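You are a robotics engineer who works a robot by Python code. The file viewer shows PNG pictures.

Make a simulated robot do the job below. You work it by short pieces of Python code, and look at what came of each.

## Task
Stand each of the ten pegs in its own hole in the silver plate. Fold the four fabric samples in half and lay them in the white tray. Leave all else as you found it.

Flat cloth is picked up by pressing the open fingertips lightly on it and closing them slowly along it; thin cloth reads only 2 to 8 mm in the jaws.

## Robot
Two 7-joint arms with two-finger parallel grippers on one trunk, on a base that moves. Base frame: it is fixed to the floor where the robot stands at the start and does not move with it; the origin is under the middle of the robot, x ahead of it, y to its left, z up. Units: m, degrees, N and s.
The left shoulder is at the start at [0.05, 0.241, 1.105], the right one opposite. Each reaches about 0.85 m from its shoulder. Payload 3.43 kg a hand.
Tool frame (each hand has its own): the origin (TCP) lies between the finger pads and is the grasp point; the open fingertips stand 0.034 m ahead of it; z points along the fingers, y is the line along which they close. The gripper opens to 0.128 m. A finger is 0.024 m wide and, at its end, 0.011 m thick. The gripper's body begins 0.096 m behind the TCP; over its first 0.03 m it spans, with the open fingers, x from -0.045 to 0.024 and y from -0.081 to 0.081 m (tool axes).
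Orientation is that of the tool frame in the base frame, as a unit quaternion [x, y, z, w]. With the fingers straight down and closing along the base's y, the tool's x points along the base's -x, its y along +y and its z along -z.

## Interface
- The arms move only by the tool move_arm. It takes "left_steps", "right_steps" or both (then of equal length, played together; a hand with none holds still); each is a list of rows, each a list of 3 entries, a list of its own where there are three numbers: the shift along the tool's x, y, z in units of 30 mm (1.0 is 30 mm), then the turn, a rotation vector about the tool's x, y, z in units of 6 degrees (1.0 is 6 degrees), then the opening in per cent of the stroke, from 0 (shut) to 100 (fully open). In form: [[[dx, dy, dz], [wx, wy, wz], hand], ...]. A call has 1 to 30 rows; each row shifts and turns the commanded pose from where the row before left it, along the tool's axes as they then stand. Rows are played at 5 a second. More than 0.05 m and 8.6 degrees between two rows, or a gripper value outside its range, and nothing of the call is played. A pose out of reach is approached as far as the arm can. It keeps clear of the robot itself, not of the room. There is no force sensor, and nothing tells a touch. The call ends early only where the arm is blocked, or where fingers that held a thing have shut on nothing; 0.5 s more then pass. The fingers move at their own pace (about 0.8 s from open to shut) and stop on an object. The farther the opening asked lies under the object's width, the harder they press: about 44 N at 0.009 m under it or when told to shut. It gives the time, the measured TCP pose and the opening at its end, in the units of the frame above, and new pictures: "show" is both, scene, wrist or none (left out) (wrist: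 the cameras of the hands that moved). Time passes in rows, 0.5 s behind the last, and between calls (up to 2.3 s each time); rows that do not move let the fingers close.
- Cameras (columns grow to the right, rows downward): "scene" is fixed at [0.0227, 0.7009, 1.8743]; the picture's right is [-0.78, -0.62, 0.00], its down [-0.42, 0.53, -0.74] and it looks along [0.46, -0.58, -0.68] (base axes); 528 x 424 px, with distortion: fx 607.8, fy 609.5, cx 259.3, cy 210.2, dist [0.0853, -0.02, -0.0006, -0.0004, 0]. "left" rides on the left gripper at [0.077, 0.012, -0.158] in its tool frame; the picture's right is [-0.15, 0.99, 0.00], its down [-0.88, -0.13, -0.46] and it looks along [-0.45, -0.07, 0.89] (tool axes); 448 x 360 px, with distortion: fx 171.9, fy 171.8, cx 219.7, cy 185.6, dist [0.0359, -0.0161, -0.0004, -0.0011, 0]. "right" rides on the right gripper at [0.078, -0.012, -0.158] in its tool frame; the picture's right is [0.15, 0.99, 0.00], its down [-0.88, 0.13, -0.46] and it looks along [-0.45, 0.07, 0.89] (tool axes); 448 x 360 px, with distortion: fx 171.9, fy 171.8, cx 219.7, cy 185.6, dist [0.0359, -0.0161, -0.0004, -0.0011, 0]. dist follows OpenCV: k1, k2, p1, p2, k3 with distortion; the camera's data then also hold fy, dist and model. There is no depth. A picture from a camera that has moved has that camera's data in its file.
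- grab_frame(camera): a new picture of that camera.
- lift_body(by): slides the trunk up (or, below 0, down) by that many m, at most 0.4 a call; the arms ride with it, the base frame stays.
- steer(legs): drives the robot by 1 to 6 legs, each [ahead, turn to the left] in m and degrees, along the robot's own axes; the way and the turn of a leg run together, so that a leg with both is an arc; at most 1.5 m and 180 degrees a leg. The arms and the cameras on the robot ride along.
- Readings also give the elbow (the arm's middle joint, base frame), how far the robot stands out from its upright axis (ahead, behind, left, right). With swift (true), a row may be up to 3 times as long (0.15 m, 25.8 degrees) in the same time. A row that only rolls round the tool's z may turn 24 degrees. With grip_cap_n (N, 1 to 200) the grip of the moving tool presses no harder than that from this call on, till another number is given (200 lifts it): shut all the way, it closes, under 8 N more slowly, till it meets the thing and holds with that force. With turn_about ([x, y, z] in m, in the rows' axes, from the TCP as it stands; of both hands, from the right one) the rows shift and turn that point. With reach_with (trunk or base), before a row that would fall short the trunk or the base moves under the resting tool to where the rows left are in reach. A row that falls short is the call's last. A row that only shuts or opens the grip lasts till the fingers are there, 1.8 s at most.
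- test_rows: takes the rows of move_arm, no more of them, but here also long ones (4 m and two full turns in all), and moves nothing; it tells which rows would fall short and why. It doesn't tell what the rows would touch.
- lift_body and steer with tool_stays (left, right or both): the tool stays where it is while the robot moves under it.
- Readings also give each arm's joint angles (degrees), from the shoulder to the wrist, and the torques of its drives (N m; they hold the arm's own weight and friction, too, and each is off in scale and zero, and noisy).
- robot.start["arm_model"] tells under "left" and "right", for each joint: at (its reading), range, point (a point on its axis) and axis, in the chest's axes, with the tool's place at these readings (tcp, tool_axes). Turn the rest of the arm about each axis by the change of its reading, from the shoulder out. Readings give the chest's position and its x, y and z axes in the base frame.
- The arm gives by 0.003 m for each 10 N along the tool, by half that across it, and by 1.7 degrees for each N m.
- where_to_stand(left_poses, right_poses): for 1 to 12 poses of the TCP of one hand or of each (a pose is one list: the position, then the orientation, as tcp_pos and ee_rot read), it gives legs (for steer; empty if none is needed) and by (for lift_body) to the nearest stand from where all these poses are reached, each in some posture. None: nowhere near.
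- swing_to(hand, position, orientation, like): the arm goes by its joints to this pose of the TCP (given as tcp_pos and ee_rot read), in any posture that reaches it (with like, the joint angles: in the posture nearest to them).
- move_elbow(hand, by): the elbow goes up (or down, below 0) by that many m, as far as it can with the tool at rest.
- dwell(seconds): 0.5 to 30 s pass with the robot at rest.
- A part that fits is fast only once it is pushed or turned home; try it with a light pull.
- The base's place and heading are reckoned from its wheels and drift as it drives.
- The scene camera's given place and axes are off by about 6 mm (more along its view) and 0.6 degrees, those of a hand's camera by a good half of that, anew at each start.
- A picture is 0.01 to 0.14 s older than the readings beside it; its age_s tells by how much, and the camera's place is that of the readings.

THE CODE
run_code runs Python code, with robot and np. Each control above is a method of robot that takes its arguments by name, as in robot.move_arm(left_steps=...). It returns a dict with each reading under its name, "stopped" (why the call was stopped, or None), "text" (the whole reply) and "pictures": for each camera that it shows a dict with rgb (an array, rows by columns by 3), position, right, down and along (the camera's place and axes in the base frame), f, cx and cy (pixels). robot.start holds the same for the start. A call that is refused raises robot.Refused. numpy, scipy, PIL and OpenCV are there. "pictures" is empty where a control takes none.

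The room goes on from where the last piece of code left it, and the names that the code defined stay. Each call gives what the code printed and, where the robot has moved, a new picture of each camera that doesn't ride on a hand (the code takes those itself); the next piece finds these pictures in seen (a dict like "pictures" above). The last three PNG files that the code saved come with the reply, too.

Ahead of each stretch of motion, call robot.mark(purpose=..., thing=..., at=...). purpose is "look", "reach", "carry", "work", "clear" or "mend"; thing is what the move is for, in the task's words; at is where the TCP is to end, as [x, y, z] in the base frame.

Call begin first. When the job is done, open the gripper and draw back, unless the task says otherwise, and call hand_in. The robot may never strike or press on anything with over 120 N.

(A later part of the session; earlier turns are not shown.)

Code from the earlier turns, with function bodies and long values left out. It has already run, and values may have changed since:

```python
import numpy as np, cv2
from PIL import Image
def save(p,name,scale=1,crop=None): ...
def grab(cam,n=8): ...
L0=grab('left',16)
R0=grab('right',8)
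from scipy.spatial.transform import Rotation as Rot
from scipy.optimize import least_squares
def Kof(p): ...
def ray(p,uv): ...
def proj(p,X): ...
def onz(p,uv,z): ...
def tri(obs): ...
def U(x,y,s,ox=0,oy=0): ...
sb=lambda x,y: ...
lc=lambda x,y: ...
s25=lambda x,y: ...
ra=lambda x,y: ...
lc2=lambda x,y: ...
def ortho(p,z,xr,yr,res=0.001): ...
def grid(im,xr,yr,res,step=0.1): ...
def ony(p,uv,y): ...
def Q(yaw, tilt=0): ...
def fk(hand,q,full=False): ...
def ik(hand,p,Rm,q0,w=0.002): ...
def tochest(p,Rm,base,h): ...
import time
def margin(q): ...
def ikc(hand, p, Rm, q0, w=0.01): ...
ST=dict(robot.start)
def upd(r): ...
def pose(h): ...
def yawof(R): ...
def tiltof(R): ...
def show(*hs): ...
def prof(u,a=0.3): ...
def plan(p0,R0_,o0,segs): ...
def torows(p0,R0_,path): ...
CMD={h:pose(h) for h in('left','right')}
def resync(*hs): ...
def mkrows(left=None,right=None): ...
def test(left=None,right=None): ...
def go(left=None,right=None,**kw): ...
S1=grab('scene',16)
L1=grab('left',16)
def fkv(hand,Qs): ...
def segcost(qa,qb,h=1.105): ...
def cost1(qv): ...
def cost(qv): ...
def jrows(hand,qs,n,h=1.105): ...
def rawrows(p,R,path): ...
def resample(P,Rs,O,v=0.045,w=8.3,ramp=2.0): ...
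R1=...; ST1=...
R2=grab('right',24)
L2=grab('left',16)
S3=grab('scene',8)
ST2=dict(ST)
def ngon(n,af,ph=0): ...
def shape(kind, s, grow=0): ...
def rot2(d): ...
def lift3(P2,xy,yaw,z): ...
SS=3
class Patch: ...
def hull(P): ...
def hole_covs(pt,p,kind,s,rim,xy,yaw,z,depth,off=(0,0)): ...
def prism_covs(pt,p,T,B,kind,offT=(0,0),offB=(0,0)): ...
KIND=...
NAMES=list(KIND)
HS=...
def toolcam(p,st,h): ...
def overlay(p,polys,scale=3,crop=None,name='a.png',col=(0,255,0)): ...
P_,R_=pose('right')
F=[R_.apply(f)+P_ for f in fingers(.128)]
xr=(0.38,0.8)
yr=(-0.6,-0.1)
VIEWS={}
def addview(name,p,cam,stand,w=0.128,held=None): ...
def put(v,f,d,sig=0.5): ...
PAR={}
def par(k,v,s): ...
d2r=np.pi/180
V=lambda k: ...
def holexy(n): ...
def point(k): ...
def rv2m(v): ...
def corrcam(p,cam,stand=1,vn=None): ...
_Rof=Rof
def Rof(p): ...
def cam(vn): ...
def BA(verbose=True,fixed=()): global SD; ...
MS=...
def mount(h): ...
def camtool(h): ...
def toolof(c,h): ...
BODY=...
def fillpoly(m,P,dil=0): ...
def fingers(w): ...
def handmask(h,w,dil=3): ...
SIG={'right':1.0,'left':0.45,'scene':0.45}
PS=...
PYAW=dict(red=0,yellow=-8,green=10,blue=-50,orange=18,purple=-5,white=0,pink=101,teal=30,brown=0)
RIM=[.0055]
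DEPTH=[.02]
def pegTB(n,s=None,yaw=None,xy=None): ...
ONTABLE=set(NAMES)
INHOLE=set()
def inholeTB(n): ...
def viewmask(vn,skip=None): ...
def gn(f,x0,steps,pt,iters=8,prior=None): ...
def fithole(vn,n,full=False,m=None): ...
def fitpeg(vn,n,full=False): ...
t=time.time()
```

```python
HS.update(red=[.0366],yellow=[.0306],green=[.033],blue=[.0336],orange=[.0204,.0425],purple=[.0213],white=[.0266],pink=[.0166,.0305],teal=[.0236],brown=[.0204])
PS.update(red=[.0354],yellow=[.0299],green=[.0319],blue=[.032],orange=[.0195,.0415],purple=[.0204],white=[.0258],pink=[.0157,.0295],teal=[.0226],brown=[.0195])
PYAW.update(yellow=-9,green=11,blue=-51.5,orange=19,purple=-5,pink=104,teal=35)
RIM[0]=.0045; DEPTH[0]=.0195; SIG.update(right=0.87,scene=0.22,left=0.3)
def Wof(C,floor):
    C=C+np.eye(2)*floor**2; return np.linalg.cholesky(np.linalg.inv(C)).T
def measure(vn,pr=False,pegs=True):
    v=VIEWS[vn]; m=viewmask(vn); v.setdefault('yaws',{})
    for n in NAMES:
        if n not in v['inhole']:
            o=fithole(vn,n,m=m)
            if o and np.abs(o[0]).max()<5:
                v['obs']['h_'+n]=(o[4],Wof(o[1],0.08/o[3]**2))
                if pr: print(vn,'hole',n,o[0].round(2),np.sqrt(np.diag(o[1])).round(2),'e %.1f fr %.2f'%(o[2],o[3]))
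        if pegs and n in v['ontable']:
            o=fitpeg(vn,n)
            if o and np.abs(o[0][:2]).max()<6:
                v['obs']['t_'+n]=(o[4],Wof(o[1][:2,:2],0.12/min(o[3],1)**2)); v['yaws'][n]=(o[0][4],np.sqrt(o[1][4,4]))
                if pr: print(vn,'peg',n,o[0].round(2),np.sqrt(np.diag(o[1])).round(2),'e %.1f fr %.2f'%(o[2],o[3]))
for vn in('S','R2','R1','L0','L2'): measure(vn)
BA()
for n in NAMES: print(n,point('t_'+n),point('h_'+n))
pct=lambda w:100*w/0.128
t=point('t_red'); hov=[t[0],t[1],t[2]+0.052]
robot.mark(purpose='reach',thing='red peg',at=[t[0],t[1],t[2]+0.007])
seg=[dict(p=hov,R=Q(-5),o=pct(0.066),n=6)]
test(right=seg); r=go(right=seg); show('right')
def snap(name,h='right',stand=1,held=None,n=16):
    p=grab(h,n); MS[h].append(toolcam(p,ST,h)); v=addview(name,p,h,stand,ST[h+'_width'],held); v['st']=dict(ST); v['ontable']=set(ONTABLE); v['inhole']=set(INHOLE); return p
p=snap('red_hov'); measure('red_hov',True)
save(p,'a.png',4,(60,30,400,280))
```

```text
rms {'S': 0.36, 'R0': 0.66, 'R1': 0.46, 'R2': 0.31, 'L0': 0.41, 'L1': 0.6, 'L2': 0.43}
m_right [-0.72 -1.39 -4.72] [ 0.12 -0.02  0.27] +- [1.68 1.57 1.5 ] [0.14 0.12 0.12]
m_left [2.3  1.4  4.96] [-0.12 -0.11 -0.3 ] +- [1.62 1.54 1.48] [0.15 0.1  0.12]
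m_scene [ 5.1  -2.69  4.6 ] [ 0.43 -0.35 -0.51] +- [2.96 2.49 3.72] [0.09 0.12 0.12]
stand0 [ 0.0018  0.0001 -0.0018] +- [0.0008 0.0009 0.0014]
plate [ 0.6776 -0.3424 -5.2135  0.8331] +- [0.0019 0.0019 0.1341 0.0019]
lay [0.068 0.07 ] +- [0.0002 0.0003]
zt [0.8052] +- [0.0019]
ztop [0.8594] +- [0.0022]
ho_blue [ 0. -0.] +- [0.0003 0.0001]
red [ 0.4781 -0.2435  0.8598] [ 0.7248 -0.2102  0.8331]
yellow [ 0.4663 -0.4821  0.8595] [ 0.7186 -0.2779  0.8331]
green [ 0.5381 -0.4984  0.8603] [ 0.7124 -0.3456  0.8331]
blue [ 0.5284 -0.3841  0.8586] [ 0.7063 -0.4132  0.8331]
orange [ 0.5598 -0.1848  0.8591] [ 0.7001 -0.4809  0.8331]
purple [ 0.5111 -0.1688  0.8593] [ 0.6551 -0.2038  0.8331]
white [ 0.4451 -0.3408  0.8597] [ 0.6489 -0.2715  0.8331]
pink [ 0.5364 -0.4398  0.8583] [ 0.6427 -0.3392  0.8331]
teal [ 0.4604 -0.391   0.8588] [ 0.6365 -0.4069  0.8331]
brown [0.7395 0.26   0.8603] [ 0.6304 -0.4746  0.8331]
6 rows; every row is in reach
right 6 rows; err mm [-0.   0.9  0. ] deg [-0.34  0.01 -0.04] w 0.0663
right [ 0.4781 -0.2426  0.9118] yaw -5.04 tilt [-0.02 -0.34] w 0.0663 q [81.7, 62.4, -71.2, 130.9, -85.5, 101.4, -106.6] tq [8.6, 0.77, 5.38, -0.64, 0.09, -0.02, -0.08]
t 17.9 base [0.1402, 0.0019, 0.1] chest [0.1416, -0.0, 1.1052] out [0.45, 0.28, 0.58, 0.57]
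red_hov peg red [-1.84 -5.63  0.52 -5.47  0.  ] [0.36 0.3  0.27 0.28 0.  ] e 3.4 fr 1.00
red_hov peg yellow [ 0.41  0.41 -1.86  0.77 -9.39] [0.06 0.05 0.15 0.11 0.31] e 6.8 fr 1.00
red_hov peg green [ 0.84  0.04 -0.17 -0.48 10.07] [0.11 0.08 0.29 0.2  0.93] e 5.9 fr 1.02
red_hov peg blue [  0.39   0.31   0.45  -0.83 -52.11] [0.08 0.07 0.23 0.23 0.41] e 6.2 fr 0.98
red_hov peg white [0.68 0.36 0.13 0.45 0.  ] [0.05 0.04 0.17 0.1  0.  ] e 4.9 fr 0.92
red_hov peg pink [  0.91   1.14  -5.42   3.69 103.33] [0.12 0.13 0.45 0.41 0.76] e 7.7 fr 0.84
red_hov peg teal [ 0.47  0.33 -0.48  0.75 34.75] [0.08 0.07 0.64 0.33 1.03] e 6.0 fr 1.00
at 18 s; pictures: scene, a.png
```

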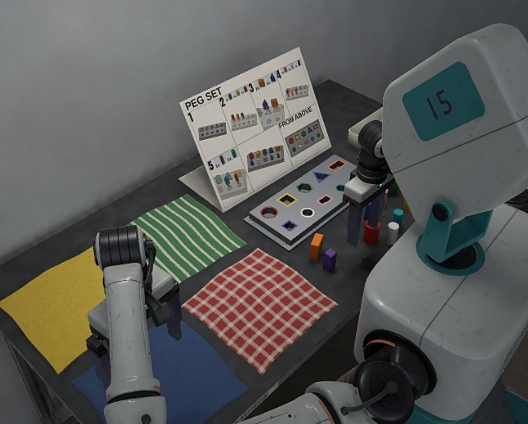

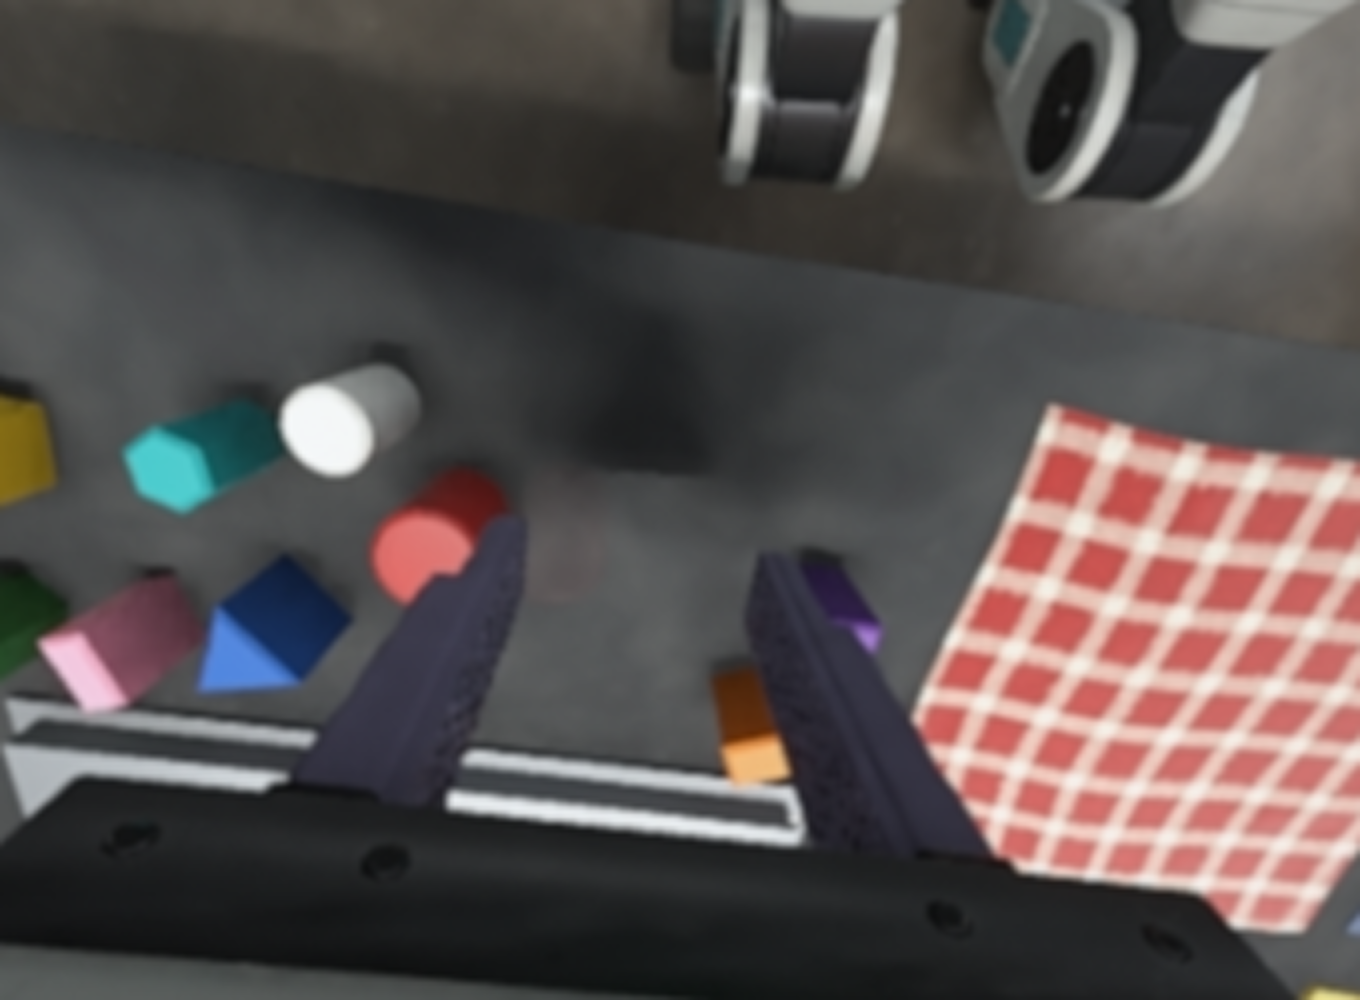

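```python
p=snap('red_hov'); S4=grab('scene',8)
def forget(n,vns=None):
    for vn,v in VIEWS.items():
        v['obs'].pop('t_'+n,None)
old_red=V('p_red').copy()
forget('red')
xy=onz(cam('red_hov'),U(425,555,4,60,30),V('ztop')[0]); print(xy, onz(cam('S'),(371,225),V('ztop')[0]))
par('p_red',xy[:2],.2)
save(p,'a.png',4,(60,30,400,280))
save(np.hstack([S3['rgb'][145:285,240:430],S4['rgb'][145:285,240:430]]),'b.png',4)
print(np.abs(S4['rgb'].astype(int)-seen['scene']['rgb']).max(axis=2).astype(np.uint8).max())
```

```text
[ 0.4841 -0.3142  0.8594] [ 0.4865 -0.3076  0.8594]
5
at 18 s; pictures: a.png, b.png
```

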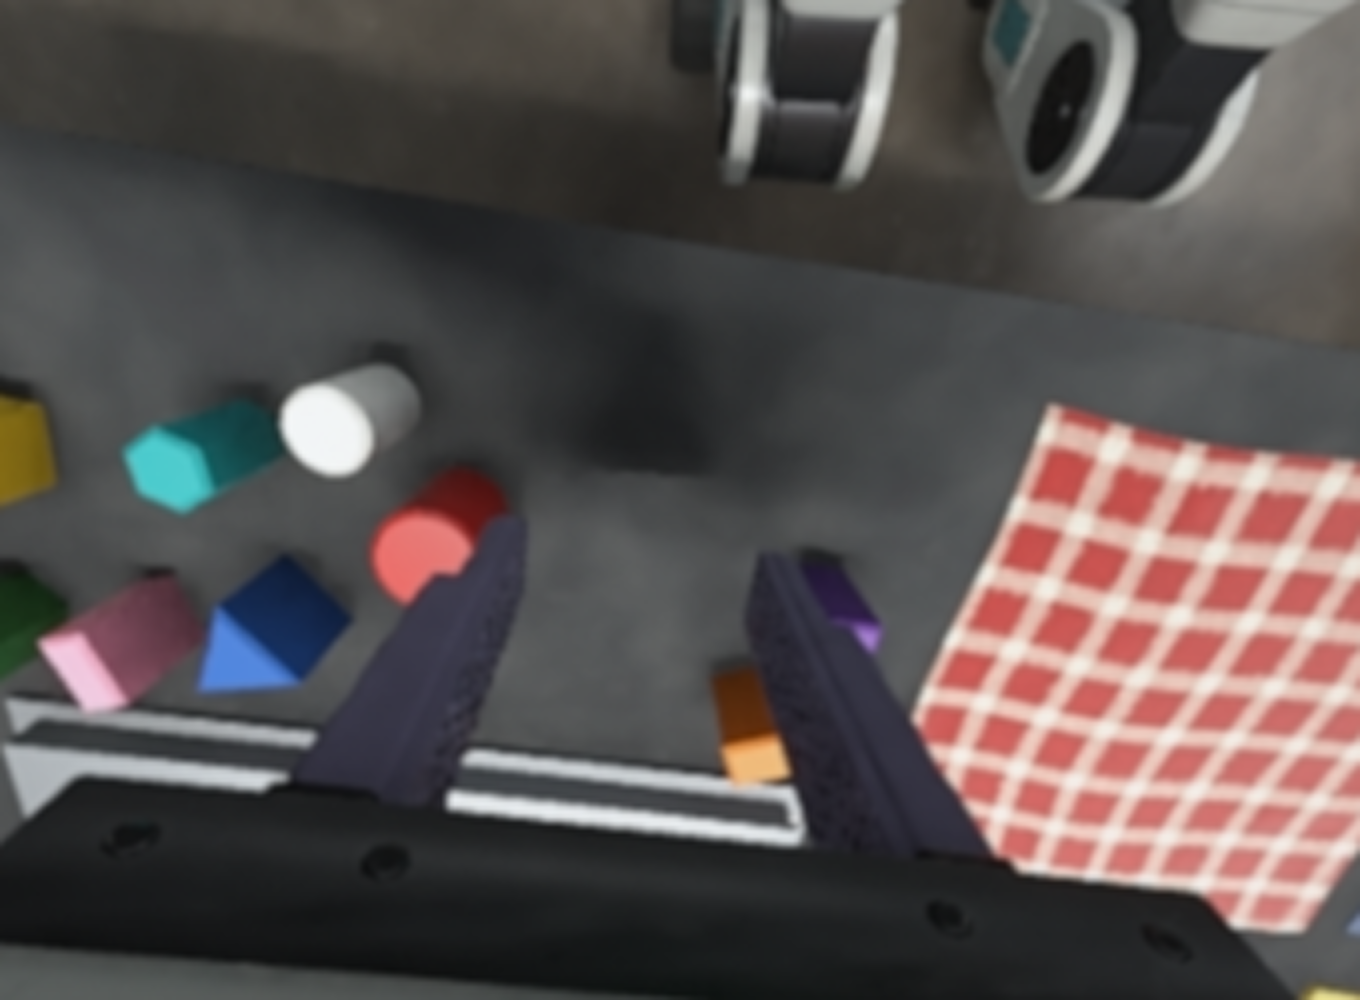

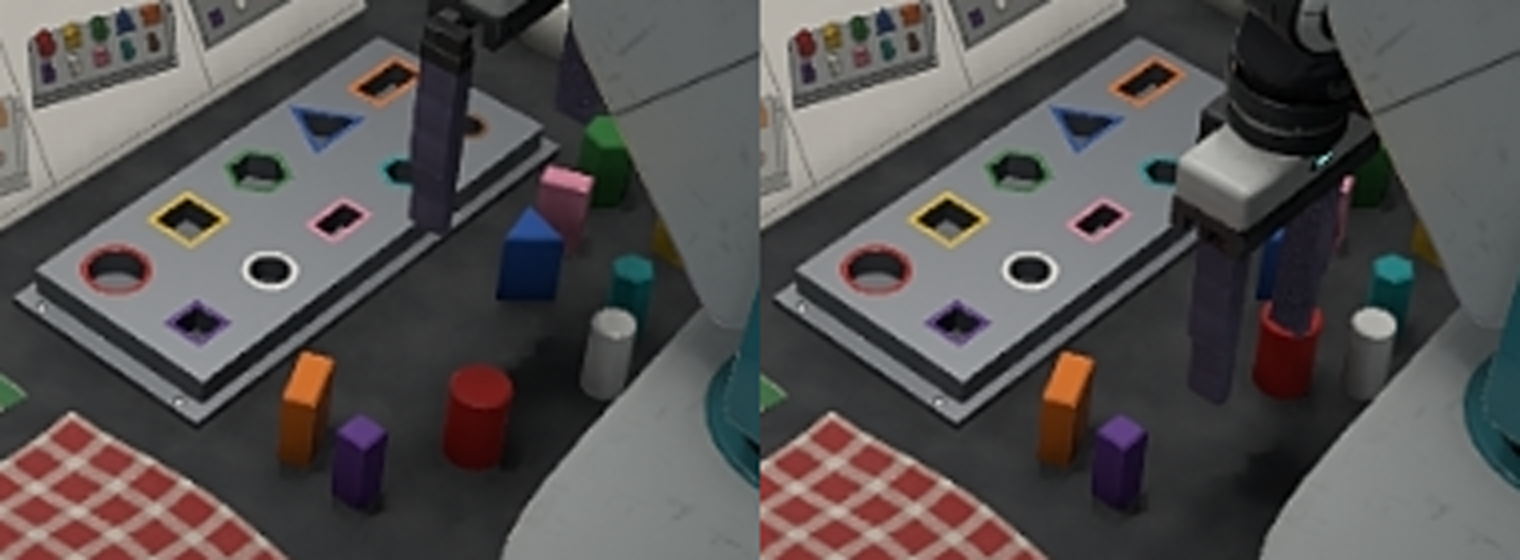

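```python
def grab(cam,n=8):
    ps=[robot.grab_frame(camera=cam)['pictures'][cam] for _ in range(n+2)][2:]
    p=dict(ps[-1]); p['rgb']=np.clip(np.mean([q['rgb'].astype(float) for q in ps],0)+.5,0,255).astype(np.uint8)
    p['position']=np.mean([q['position'] for q in ps],0)
    return p
measure('red_hov',True); BA()
t=point('t_red'); print(t)
robot.mark(purpose='reach',thing='red peg',at=[t[0],t[1],t[2]+0.007])
r=go(right=[dict(p=[t[0],t[1],t[2]+0.047],o=pct(0.060),n=4)]); show('right')
p=snap('red_hov2'); measure('red_hov2',True); BA()
def pegpolys(n):
    T,B=pegTB(n); return [T,B]
overlay(cam('red_hov2'),sum([pegpolys(n) for n in ONTABLE if n!='brown'],[]),5,(90,90,350,250))
print(point('t_red'))
```

```text
red_hov peg red [ 0.73  2.42 -0.22 -0.17 -0.  ] [0.08 0.07 0.29 0.28 0.  ] e 4.8 fr 0.68
red_hov peg yellow [ 0.4   0.41 -1.88  0.77 -9.39] [0.06 0.05 0.15 0.11 0.31] e 6.8 fr 1.00
red_hov peg green [ 0.84  0.04 -0.18 -0.48 10.12] [0.11 0.08 0.29 0.2  0.93] e 5.9 fr 1.02
red_hov peg blue [  0.4    0.3    0.43  -0.83 -52.11] [0.08 0.07 0.23 0.23 0.41] e 6.1 fr 0.98
red_hov peg white [0.69 0.36 0.14 0.44 0.  ] [0.05 0.04 0.18 0.1  0.  ] e 4.9 fr 0.92
red_hov peg pink [  0.92   1.15  -5.42   3.67 103.29] [0.12 0.13 0.46 0.41 0.77] e 7.7 fr 0.84
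red_hov peg teal [ 0.48  0.33 -0.51  0.75 34.71] [0.08 0.07 0.65 0.33 1.04] e 5.9 fr 1.00
rms {'S': 0.38, 'R0': 0.67, 'R1': 0.49, 'R2': 0.41, 'L0': 0.43, 'L1': 0.61, 'L2': 0.45, 'red_hov': 0.76}
m_right [-0.63 -1.38 -4.55] [ 0.12 -0.02  0.3 ] +- [1.65 1.59 1.5 ] [0.14 0.12 0.11]
m_left [2.15 1.42 4.78] [-0.13 -0.08 -0.29] +- [1.63 1.57 1.49] [0.16 0.11 0.12]
m_scene [ 4.62 -2.32  4.88] [ 0.44 -0.34 -0.49] +- [3.06 2.53 3.66] [0.09 0.12 0.11]
stand0 [ 0.0019  0.0001 -0.0014] +- [0.0007 0.0009 0.0013]
plate [ 0.6777 -0.3419 -5.2353  0.8332] +- [0.0019 0.0019 0.1321 0.0018]
lay [0.068 0.07 ] +- [0.0002 0.0003]
zt [0.8054] +- [0.0019]
ztop [0.8593] +- [0.0022]
ho_blue [ 0. -0.] +- [0.0003 0.0001]
[ 0.4875 -0.3138  0.8593]
right 4 rows; err mm [ 0.9 -0.1 -0.1] deg [ 0.24  0.22 -0.04] w 0.0601
right [ 0.4884 -0.3139  0.9062] yaw -5.04 tilt [-0.22  0.24] w 0.0601 q [78.7, 74.6, -69.7, 126.9, -86.5, 99.3, -123.0] tq [7.5, 1.14, 5.51, -0.3, -0.04, 0.07, 0.04]
t 19.4 base [0.1402, 0.0019, 0.2] chest [0.1417, -0.0001, 1.1052] out [0.45, 0.28, 0.58, 0.6]
red_hov2 peg yellow [ 0.14  0.15 -2.09  0.81 -9.14] [0.05 0.05 0.14 0.12 0.25] e 6.4 fr 1.00
red_hov2 peg green [ 0.19  0.14 -0.02 -0.89  9.73] [0.09 0.07 0.22 0.19 0.85] e 5.5 fr 0.99
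red_hov2 peg orange [ 0.33 -0.05 -0.4  -0.17 18.12] [0.11 0.08 0.43 0.24 0.62] e 6.5 fr 0.67
red_hov2 peg purple [-0.42  0.19 -0.66 -1.   -5.57] [0.09 0.07 0.3  0.29 0.78] e 5.5 fr 1.01
red_hov2 peg white [ 0.03 -0.05  0.29 -0.17  0.  ] [0.06 0.07 0.1  0.1  0.  ] e 4.7 fr 1.00
red_hov2 peg pink [  0.2    0.04  -5.13   3.45 105.06] [0.09 0.08 0.4  0.37 0.61] e 7.6 fr 1.00
red_hov2 peg teal [ 0.02  0.   -1.04  0.23 33.97] [0.08 0.08 0.4  0.34 1.06] e 5.7 fr 1.00
rms {'S': 0.4, 'R0': 0.68, 'R1': 0.53, 'R2': 0.44, 'L0': 0.43, 'L1': 0.6, 'L2': 0.45, 'red_hov': 0.77, 'red_hov2': 0.36}
m_right [-0.66 -1.5  -4.6 ] [ 0.09 -0.03  0.3 ] +- [1.63 1.58 1.5 ] [0.13 0.11 0.11]
m_left [2.18 1.5  4.81] [-0.14 -0.08 -0.29] +- [1.62 1.56 1.49] [0.16 0.11 0.12]
m_scene [ 4.48 -2.33  4.7 ] [ 0.44 -0.34 -0.48] +- [3.03 2.51 3.5 ] [0.09 0.12 0.11]
stand0 [ 0.0018  0.0001 -0.0014] +- [0.0007 0.0008 0.0013]
plate [ 0.6779 -0.3421 -5.2422  0.833 ] +- [0.0018 0.0018 0.1298 0.0018]
lay [0.068 0.07 ] +- [0.0002 0.0003]
zt [0.8054] +- [0.0018]
ztop [0.8593] +- [0.0021]
ho_blue [ 0. -0.] +- [0.0003 0.0001]
[ 0.4875 -0.3139  0.8593]
at 19 s; pictures: scene, a.png
```

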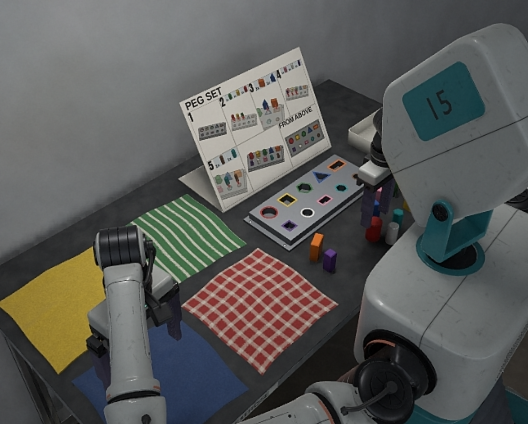

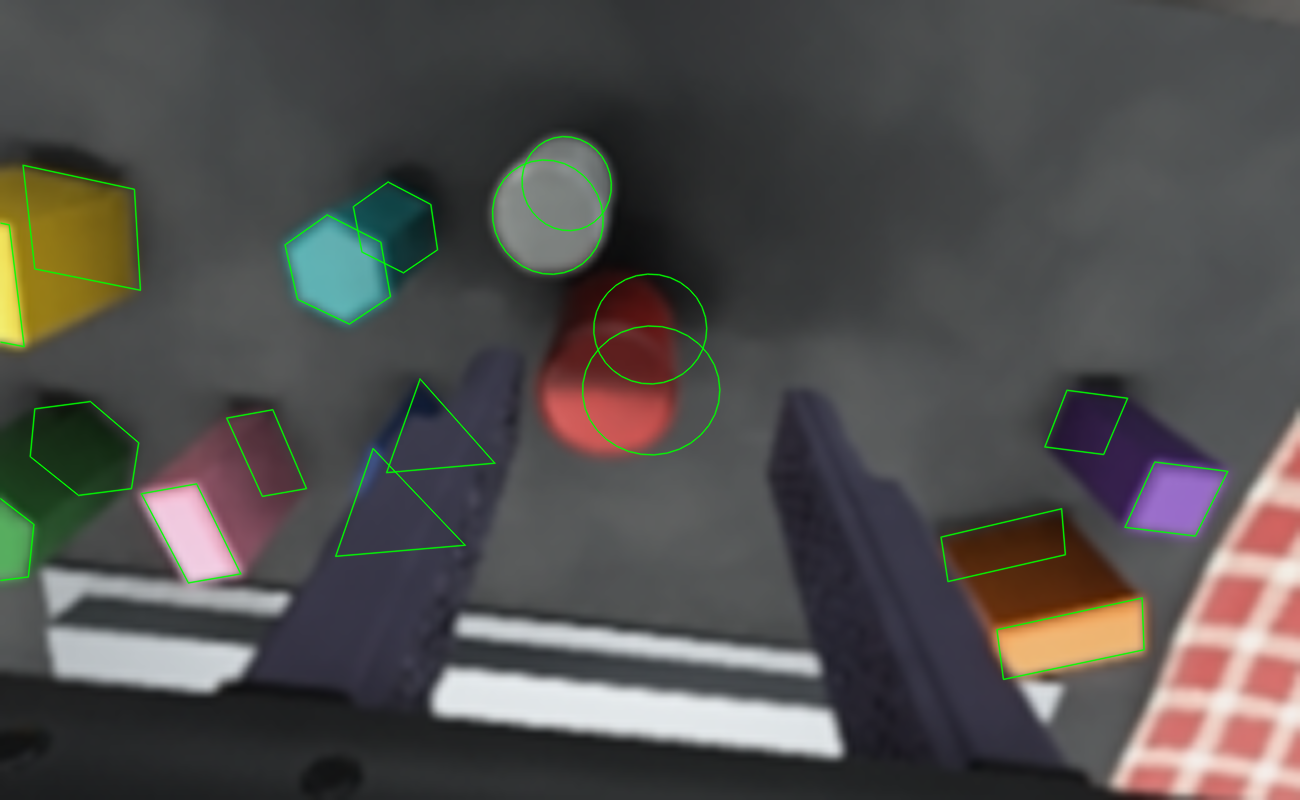

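```python
forget('red'); xy=onz(cam('red_hov2'),U(608,388,5,90,90),V('ztop')[0]); print(xy); par('p_red',xy[:2],.2)
o=fitpeg('red_hov2','red'); print(o)
for vn in VIEWS:
    if vn!='red_hov2' and 'ontable' in VIEWS[vn]: VIEWS[vn]['ontable'].discard('red')
VIEWS['red_hov2']['obs']['t_red']=(np.array(U(608,388,5,90,90)),np.eye(2)/0.4)
t=np.r_[xy[:2],V('ztop')]
robot.mark(purpose='reach',thing='red peg',at=[t[0],t[1],t[2]+0.007])
r=go(right=[dict(p=[t[0],t[1],t[2]+0.047],o=pct(0.056),n=2),dict(p=[t[0],t[1],t[2]+0.007],n=4,lap=1),dict(o=0,n=1)],grip_cap_n=20); show('right')
p=snap('red_grip'); save(p,'a.png',7,(130,100,310,240))
```

```text
[ 0.4869 -0.325   0.8593]
(array([ 0.0026,  0.5046, -0.0348,  0.5319, -0.    ]), array([[ 0.0238,  0.0015, -0.0027, -0.0021, -0.    ],
       [ 0.0015,  0.0146,  0.0015,  0.0006,  0.    ],
       [-0.0027,  0.0015,  0.1121,  0.0559, -0.    ],
       [-0.0021,  0.0006,  0.0559,  0.2451, -0.    ],
       [-0.    ,  0.    , -0.    , -0.    ,  0.    ]]), np.float64(6.964586731348874), np.float64(0.9693064682277064), array([211.2026, 167.7047]), array([212.4882, 155.439 ]))
right 6 rows; err mm [ 0.5 -0.2  0.4] deg [ 0.12  0.11 -0.04] w 0.0355
right [ 0.4874 -0.3252  0.8667] yaw -5.04 tilt [-0.11  0.12] w 0.0355 q [73.4, 77.1, -72.3, 126.9, -91.9, 93.4, -125.7] tq [7.57, 1.89, 5.51, 0.24, -0.03, 0.07, -0.05]
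t 22.2 base [0.1402, 0.0019, 0.2] chest [0.1416, -0.0001, 1.1052] out [0.45, 0.28, 0.58, 0.6]
at 22 s; pictures: scene, a.png
```

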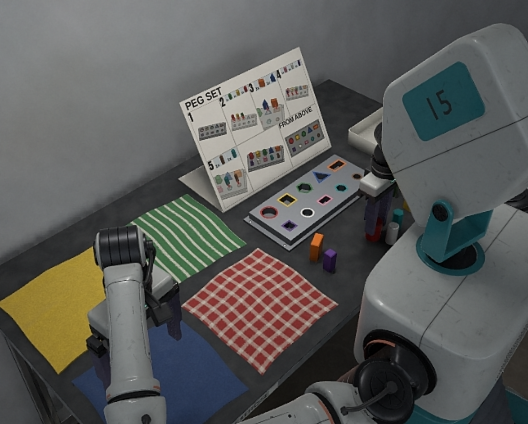

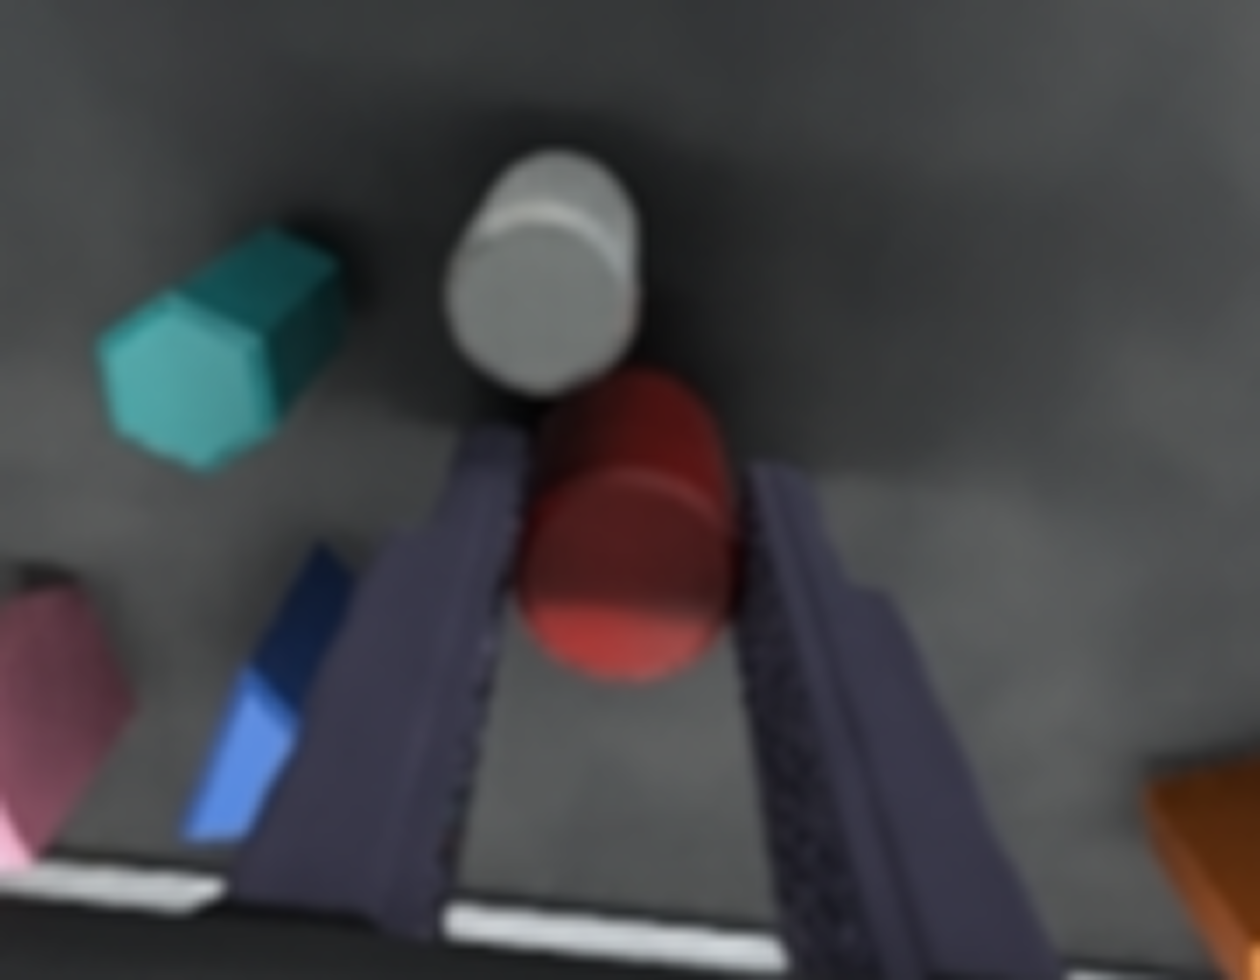

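```python
VIEWS['red_grip']['ontable'].discard('red'); ONTABLE.discard('red')
HELD=dict(n='red',zb=pose('right')[0][2]-V('zt')[0],H=V('ztop')[0]-V('zt')[0],x=0.,y=0.,yaw=0.)
def heldTB(hd,x=None):
    x=[hd['x'],hd['y'],hd['yaw'],hd['zb']] if x is None else x
    P=shape(KIND[hd['n']],PS[hd['n']]); return lift3(P,np.array(x[:2]),x[2],x[3]-hd['H']),lift3(P,np.array(x[:2]),x[2],x[3])
VIEWS['red_grip']['held']=np.concatenate(heldTB(HELD)); measure('red_grip')
h=point('h_red'); p0=CMD['right'][0]
tgt=[h[0],h[1],h[2]+0.010+HELD['zb']]
robot.mark(purpose='carry',thing='red peg to its hole',at=[h[0],h[1],h[2]-0.02+HELD['zb']])
seg=[dict(p=p0+[0,0,0.065],n=4),dict(p=[tgt[0],tgt[1],p0[2]+0.065],R=Q(-5.2),n=9,lap=2),dict(p=tgt,n=3,lap=2)]
test(right=seg); r=go(right=seg); show('right')
p=snap('red_ab',held=np.concatenate(heldTB(HELD))); measure('red_ab',True); BA()
c=cam('red_ab'); ct=camtool('right')
def holepolys(n): pl=V('plate'); return [lift3(shape(KIND[n],HS[n],g),holexy(n),pl[2],pl[3]) for g in(0,RIM[0])]
overlay(c,sum([holepolys(n) for n in NAMES if n not in('orange','brown')],[])+[proj(ct,P) for P in heldTB(HELD)],7,(90,70,270,220),'a.png')
save(p,'b.png',7,(90,70,270,220))
```

```text
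12 rows; every row is in reach
right 12 rows; err mm [0.5 0.5 0.1] deg [0.12 0.11 0.16] w 0.0355
right [ 0.7256 -0.2094  0.9045] yaw -5.04 tilt [-0.11  0.12] w 0.0355 q [87.3, 27.7, -77.2, 64.6, -97.1, 99.4, -138.8] tq [16.17, 0.24, 5.89, 0.98, 0.02, -0.01, 0.0]
t 25.0 base [0.1402, 0.0019, 0.2] chest [0.1417, -0.0001, 1.1035] out [0.63, 0.28, 0.58, 0.44]
red_ab hole yellow [0.13 0.17] [0.06 0.05] e 8.6 fr 0.98
red_ab hole green [0.23 0.16] [0.03 0.03] e 5.5 fr 1.00
red_ab hole blue [0.25 0.15] [0.03 0.03] e 4.5 fr 1.00
red_ab hole orange [0.38 0.17] [0.05 0.03] e 4.5 fr 0.71
red_ab hole purple [-0.04  0.05] [0.05 0.06] e 7.7 fr 1.00
red_ab hole white [0.17 0.22] [0.04 0.04] e 6.0 fr 1.00
red_ab hole pink [0.34 0.28] [0.03 0.03] e 4.5 fr 1.00
red_ab hole teal [0.41 0.31] [0.02 0.02] e 3.4 fr 1.00
rms {'S': 0.42, 'R0': 0.67, 'R1': 0.41, 'R2': 0.45, 'L0': 0.44, 'L1': 0.61, 'L2': 0.45, 'red_hov': 0.9, 'red_hov2': 0.51, 'red_grip': 0.56, 'red_ab': 0.26}
m_right [-0.78 -1.42 -4.57] [0.15 0.   0.33] +- [1.53 1.56 1.48] [0.09 0.07 0.09]
m_left [2.3  1.42 4.79] [-0.11 -0.07 -0.28] +- [1.54 1.54 1.48] [0.15 0.11 0.11]
m_scene [ 4.6  -2.26  4.3 ] [ 0.43 -0.35 -0.49] +- [2.73 2.46 2.65] [0.09 0.1  0.09]
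stand0 [ 0.0018  0.0001 -0.0012] +- [0.0007 0.0008 0.0013]
plate [ 0.6778 -0.3421 -5.2382  0.8326] +- [0.0017 0.0016 0.1005 0.0016]
lay [0.068  0.0701] +- [0.0001 0.0002]
zt [0.8052] +- [0.0017]
ztop [0.859] +- [0.002]
ho_blue [-0. -0.] +- [0.0001 0.0001]
at 25 s; pictures: scene, a.png, b.png
```

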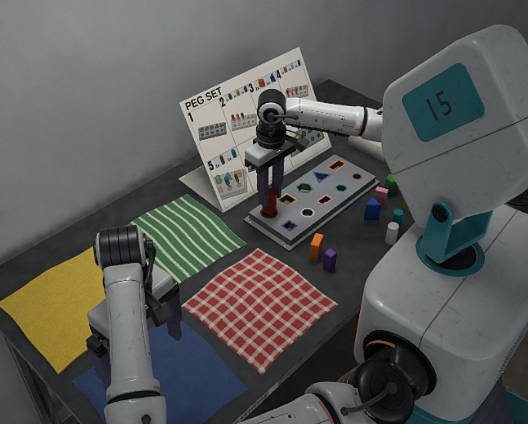

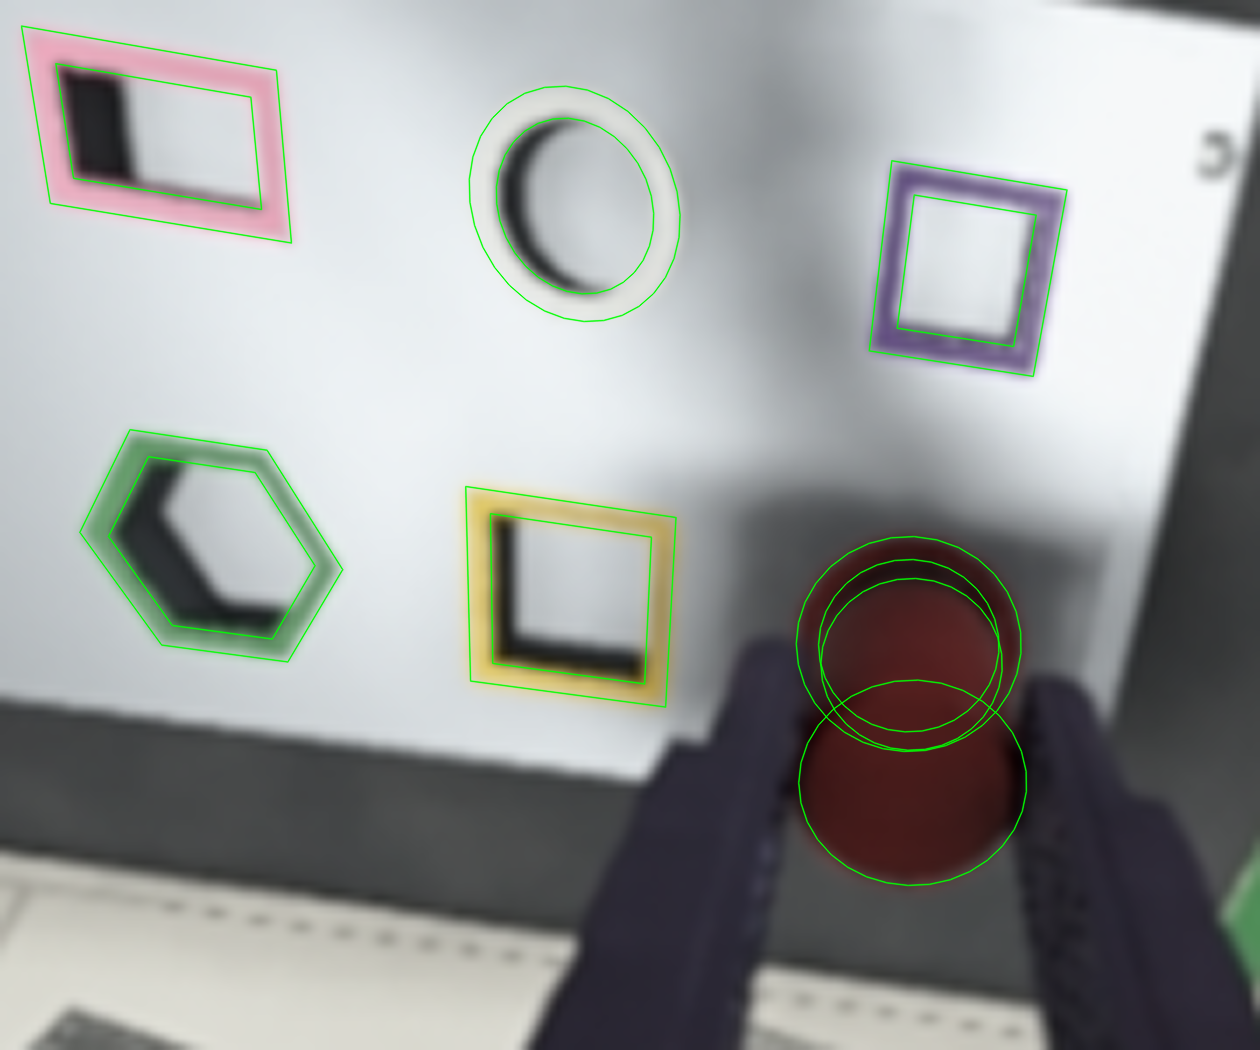

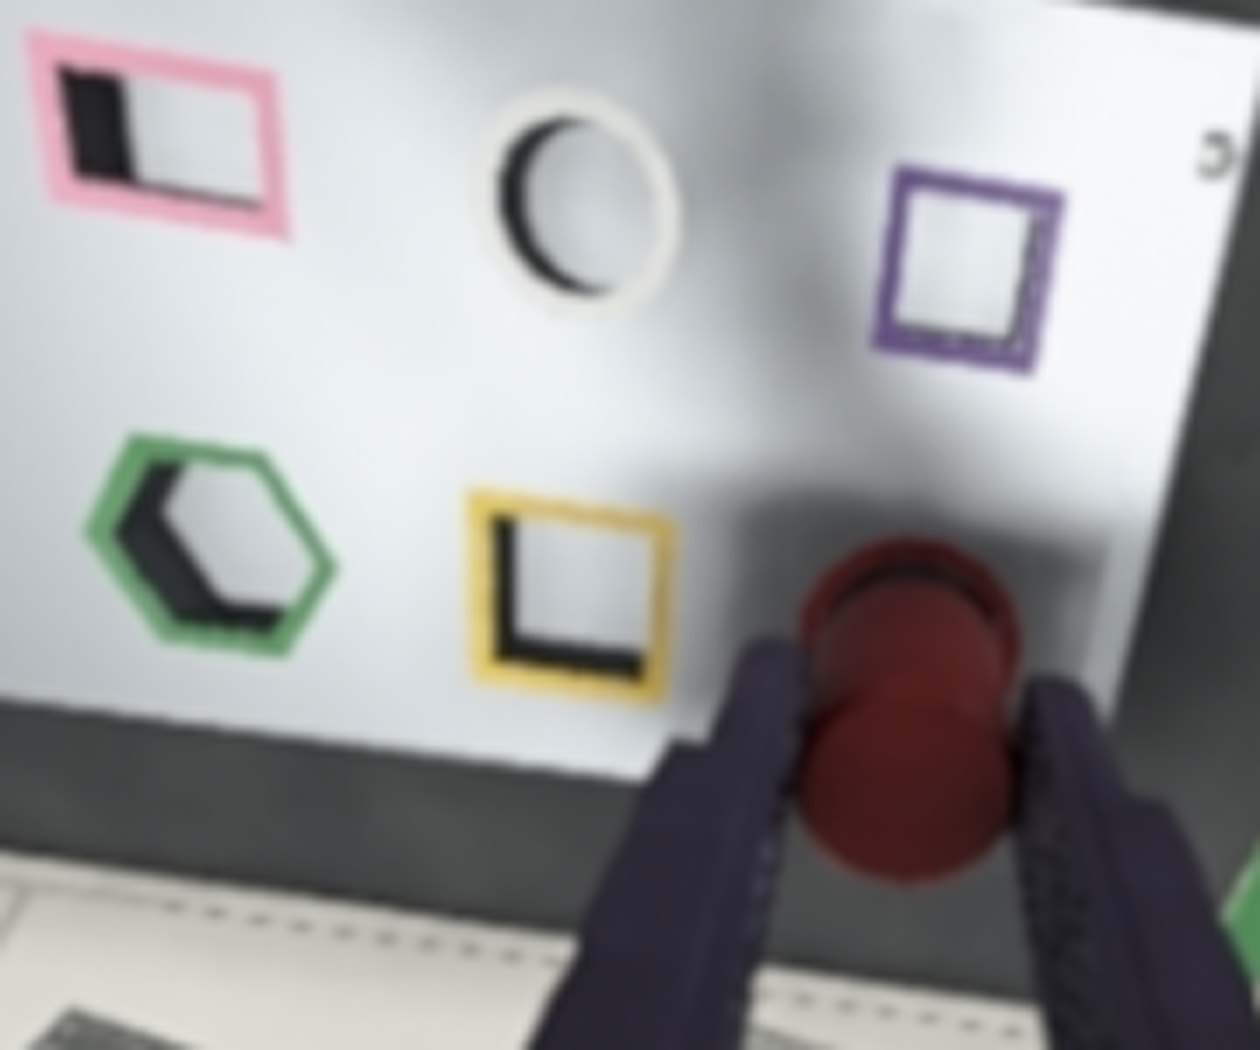

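```python
from scipy.ndimage import map_coordinates, spline_filter
CH=0.001
def edgefit(vn,hd,pr=True,name=None,free_size=True,rng_=2.5):
    v=VIEWS[vn]; h=v['cam']; ct=camtool(h); img=v['p']['rgb'].astype(float); n=hd['n']; k=KIND[n]
    sp=[spline_filter(img[...,i]) for i in range(3)]; fm=handmask(h,v['w'],0)
    def model(x):
        P=shape(k,PS[n],x[3]); T=lift3(P,x[:2],x[2],hd['zb']-hd['H']+CH); B=lift3(P,x[:2],x[2],hd['zb']-CH); return proj(ct,np.r_[T,B])
    x=np.array([hd['x'],hd['y'],hd['yaw'],0.]); x0=x.copy(); N=len(shape(k,PS[n]))
    for it in range(4):
        uv=model(x); hi=hull(uv); cen=uv[hi].mean(0); S=[]
        for a,b in zip(hi,np.roll(hi,-1)):
            L=np.linalg.norm(uv[b]-uv[a]); 
            ts=np.arange(1.5,L-1.4,1.)/L if k!='cyl' else (np.arange(max(1,int(L)))+.5)/max(1,int(L))
            nn=np.array([uv[b][1]-uv[a][1],uv[a][0]-uv[b][0]])/L
            if nn@(uv[a]-cen)<0: nn=-nn
            for t in ts:
                q=uv[a]+t*(uv[b]-uv[a]); s=np.arange(-rng_,rng_+.01,.1); pp=q+s[:,None]*nn
                pr_=np.stack([map_coordinates(c,[pp[:,1],pp[:,0]],prefilter=False) for c in sp],1)
                g=np.linalg.norm(np.gradient(pr_,.1,axis=0),axis=1); i=np.argmax(g*np.exp(-(s/(rng_*1.5))**2))
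                while 0<i<len(s)-1 and max(g[i-1],g[i+1])>g[i]: i+=1 if g[i+1]>g[i-1] else -1
                if i in(0,len(s)-1) or g[i]<5: continue
                o=q+2*nn; 
                S.append((a,b,t,nn,q+s[i]*nn,min(g[i],20)/20*(1 if fm[int(round(o[1])),int(round(o[0]))] else 0.5)))
        def res(x):
            uv=model(x); r=[w*nn@(q-uv[a]-t*(uv[b]-uv[a]))/0.3 for a,b,t,nn,q,w in S]
            return np.r_[np.sign(r)*np.sqrt(np.log1p(np.square(r))),(x-x0)/[.003,.002,.001 if k=='cyl' else 2,.0005 if free_size else 1e-6]]
        x=least_squares(res,x,x_scale=[.001,.001,1,.001]).x
    uv=model(x); rr=np.array([nn@(q-uv[a]-t*(uv[b]-uv[a])) for a,b,t,nn,q,w in S])
    if pr: print(vn,'in hand x,y mm',(x[:2]*1000).round(2),'yaw %.2f'%x[2],'grow %.2f'%(x[3]*1000),'n',len(S),'mad %.2f'%np.median(np.abs(rr)))
    lo=(uv.mean(0)-35).astype(int); pp=dict(v['p']); pp['rgb']=np.clip(255*(img/255)**0.7,0,255).astype(np.uint8)
    im=overlay(pp,[uv[:N],uv[N:]],10,(lo[0],lo[1],lo[0]+70,lo[1]+70),None)
    for a,b,t,nn,q,w in S: cv2.circle(im,tuple(((q-lo+.5)*10-.5).round().astype(int).tolist()),2,(255,255,0),-1)
    return x,im
xa,ia=edgefit('red_grip',HELD); xb,ib=edgefit('red_ab',HELD)
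save(np.hstack([ia,ib]),'a.png')
def misalign(vn,hd,x):
    P,R=toolof(cam(vn),VIEWS[vn]['cam']); b=P+R@np.array([x[0],x[1],hd['zb']]); h=point('h_'+hd['n'])
    d=R@np.r_[rot2(x[2])[:,0],0]; ang=np.degrees(np.arctan2(d[1],d[0])); per=dict(cyl=1e-9,sq=90,rect=180,hex=60,tri=120)[KIND[hd['n']]]
    dy=(V('plate')[2]-ang+per/2)%per-per/2
    return h-b,dy,np.degrees(R[:2,2])
print(misalign('red_ab',HELD,xa),misalign('red_ab',HELD,xb),V('v_red_ab'))
```

```text
red_grip in hand x,y mm [-0.55 -0.72] yaw 0.00 grow 0.74 n 107 mad 0.21
red_ab in hand x,y mm [ 0.15 -0.72] yaw -0.00 grow 0.03 n 98 mad 0.19
(array([-0.0006,  0.0003, -0.0106]), np.float64(2.620842713100141e-10), array([-0.1364,  0.0488])) (array([ 0.0001,  0.0002, -0.0106]), np.float64(-1.7244072284431976e-10), array([-0.1364,  0.0488])) [-0.      0.      0.0001 -0.      0.0003 -0.0002]
at 25 s; pictures: a.png
```

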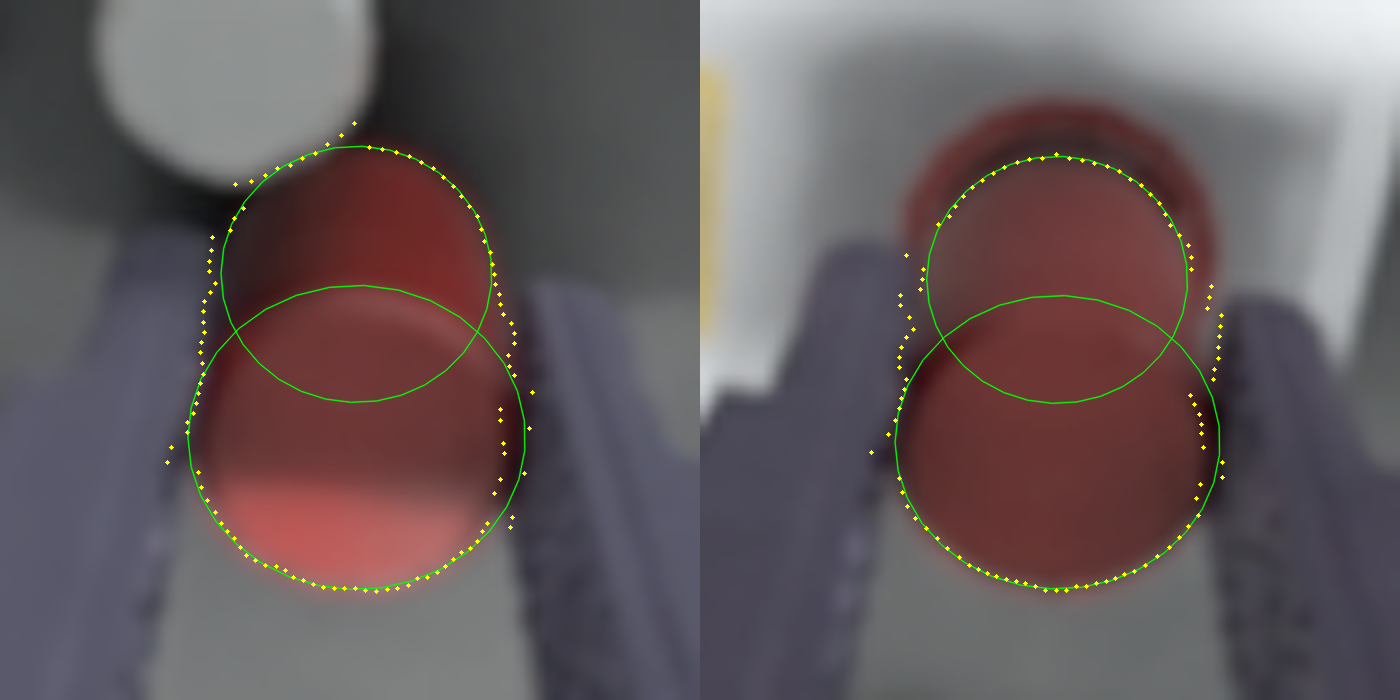

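```python
for g in(1.0,1.5,2.2):
    print('gamma',g)
    for vn in('red_grip','red_ab'):
        v=VIEWS[vn]; raw=v['p']['rgb']; v['p']['rgb']=255*(raw/255.)**g*(1 if g==1 else 2)
        edgefit(vn,HELD)
        if vn=='red_ab':
            v['p']['rgb']=255*(raw/255.)**g
            for n in('green','blue','pink','teal','white'):
                o=fithole(vn,n,True); x=o[0]; print('   hole',n,x[:2].round(2),'rim,depth',(x[2:4]*1000).round(1),'sig %.2f'%x[4],'size',(x[5:]*1000).round(2),'e %.1f'%o[2])
        v['p']['rgb']=raw
ct=camtool('right'); T,B=heldTB(HELD); print(proj(ct,[[-.0177,0,HELD['zb']-HELD['H']],[.0177,0,HELD['zb']]]))
for vn in('red_grip','red_ab'):
    print(VIEWS[vn]['p']['rgb'][190:202,219].T); print(VIEWS[vn]['p']['rgb'][145:158,220].T)
```

```text
gamma 1.0
red_grip in hand x,y mm [-0.55 -0.72] yaw 0.00 grow 0.74 n 107 mad 0.21
red_ab in hand x,y mm [ 0.15 -0.72] yaw -0.00 grow 0.03 n 98 mad 0.19
   hole green [ 0.07 -0.07] rim,depth [ 4.1 19.1] sig 0.78 size [32.89] e 4.8
   hole blue [ 0.03 -0.01] rim,depth [ 4.3 19.5] sig 0.86 size [33.69] e 4.4
   hole pink [0.18 0.04] rim,depth [ 4.5 18.7] sig 0.91 size [16.39 30.5 ] e 4.1
   hole teal [0.05 0.  ] rim,depth [ 4.5 19.1] sig 0.85 size [23.38] e 3.1
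   hole white [0.42 0.01] rim,depth [ 3.5 15.8] sig 0.92 size [26.8] e 5.4
gamma 1.5
red_grip in hand x,y mm [-0.54 -0.97] yaw 0.00 grow 0.62 n 105 mad 0.28
red_ab in hand x,y mm [-0.13 -0.84] yaw -0.00 grow 0.00 n 95 mad 0.20
   hole green [ 0.02 -0.05] rim,depth [ 4.  19.9] sig 0.77 size [33.12] e 4.8
   hole blue [-0.02 -0.  ] rim,depth [ 4.2 20. ] sig 0.86 size [34.17] e 4.4
   hole pink [0.14 0.02] rim,depth [ 4.4 19.6] sig 0.87 size [16.72 30.85] e 4.6
   hole teal [ 0.02 -0.  ] rim,depth [ 4.4 19.6] sig 0.85 size [23.67] e 3.0
   hole white [0.35 0.03] rim,depth [ 3.3 18.2] sig 0.89 size [27.19] e 6.3
gamma 2.2
red_grip in hand x,y mm [-0.29 -1.35] yaw -0.00 grow 0.57 n 101 mad 0.41
red_ab in hand x,y mm [-0.31 -0.8 ] yaw -0.00 grow -0.01 n 93 mad 0.20
   hole green [-0.01 -0.04] rim,depth [ 4.1 20.9] sig 0.74 size [33.31] e 4.8
   hole blue [-0.07  0.01] rim,depth [ 4.1 20.7] sig 0.85 size [34.76] e 4.4
   hole pink [ 0.08 -0.  ] rim,depth [ 4.2 20.8] sig 0.81 size [17.02 31.22] e 5.4
   hole teal [-0.03 -0.  ] rim,depth [ 4.3 20.2] sig 0.84 size [24.02] e 2.9
   hole white [0.29 0.02] rim,depth [ 3.1 20.8] sig 0.85 size [27.61] e 7.1
[[217.7044 195.8352]
 [221.6177 152.3007]]
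[[157 162 165 166 164 156 136 111  94  87  86  87]
 [ 61  63  64  65  67  72  77  80  84  87  88  89]
 [ 59  61  62  63  65  70  77  81  84  87  88  90]]
[[82 74 61 43 27 17 18 30 45 54 57 59 61]
 [78 70 58 41 25 14  9 12 16 17 17 17 17]
 [76 69 57 41 25 14 10 12 15 16 16 16 16]]
[[67 67 67 66 65 69 76 78 76 75 75 75]
 [27 27 28 27 29 40 57 69 74 76 77 77]
 [26 27 27 26 28 39 56 69 74 76 77 77]]
[[75 70 59 50 46 36 31 40 53 63 67 70 73]
 [71 57 35 21 22 20 20 24 29 32 32 31 31]
 [73 58 36 21 22 21 20 25 29 32 32 32 32]]
at 25 s; pictures: none, as the robot has not moved
```

```python
GAM=1.5
_Pinit=Patch.__init__
def _pi(s,img,pts,pad=5,mask=None): _Pinit(s,255*(np.asarray(img,float)/255)**GAM,pts,pad,mask)
Patch.__init__=_pi
_edgefit=edgefit
def edgefit(vn,hd,**k):
    v=VIEWS[vn]; raw=v['p']['rgb']; v['p']['rgb']=np.clip(2*255*(raw/255.)**GAM,0,510)
    try: return _edgefit(vn,hd,**k)
    finally: v['p']['rgb']=raw
HS.update(red=[.037],yellow=[.031],green=[.033],blue=[.034],orange=[.0206,.0428],purple=[.0215],white=[.027],pink=[.0168,.0308],teal=[.0237],brown=[.0206])
RIM[0]=.0042; DEPTH[0]=.02
measure('red_ab'); measure('R2',pegs=False); BA(False)
x=np.array([-.00025,-.0008,0,0]); d,dy,tl=misalign('red_ab',HELD,x); print(d*1000,tl)
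P,R=CMD['right']; tgt=P+d+[0,0,-0.005]
r=go(right=[dict(p=P+[d[0],d[1],-0.007],n=2),dict(p=tgt,n=3,lap=0)]); show('right')
p=snap('red_in',held=np.concatenate(heldTB(HELD))); xc,ic=edgefit('red_in',HELD); save(p,'a.png',7,(150,110,290,220))
```

```text
[ -0.2942   0.3834 -10.5171] [-0.1341  0.0463]
right 5 rows; err mm [ 0.3  0.1 -0.2] deg [0.12 0.22 0.16] w 0.0355
right [ 0.7252 -0.2095  0.8886] yaw -5.04 tilt [-0.22  0.12] w 0.0355 q [85.8, 28.0, -77.7, 65.1, -97.6, 97.8, -138.7] tq [16.17, -0.14, 5.88, 1.01, -0.12, 0.02, 0.02]
t 26.3 base [0.1402, 0.0019, 0.2] chest [0.1417, -0.0001, 1.1035] out [0.63, 0.28, 0.58, 0.44]
red_in in hand x,y mm [ 1.71 -1.2 ] yaw 0.00 grow 1.32 n 108 mad 0.56
at 26 s; pictures: scene, a.png
```

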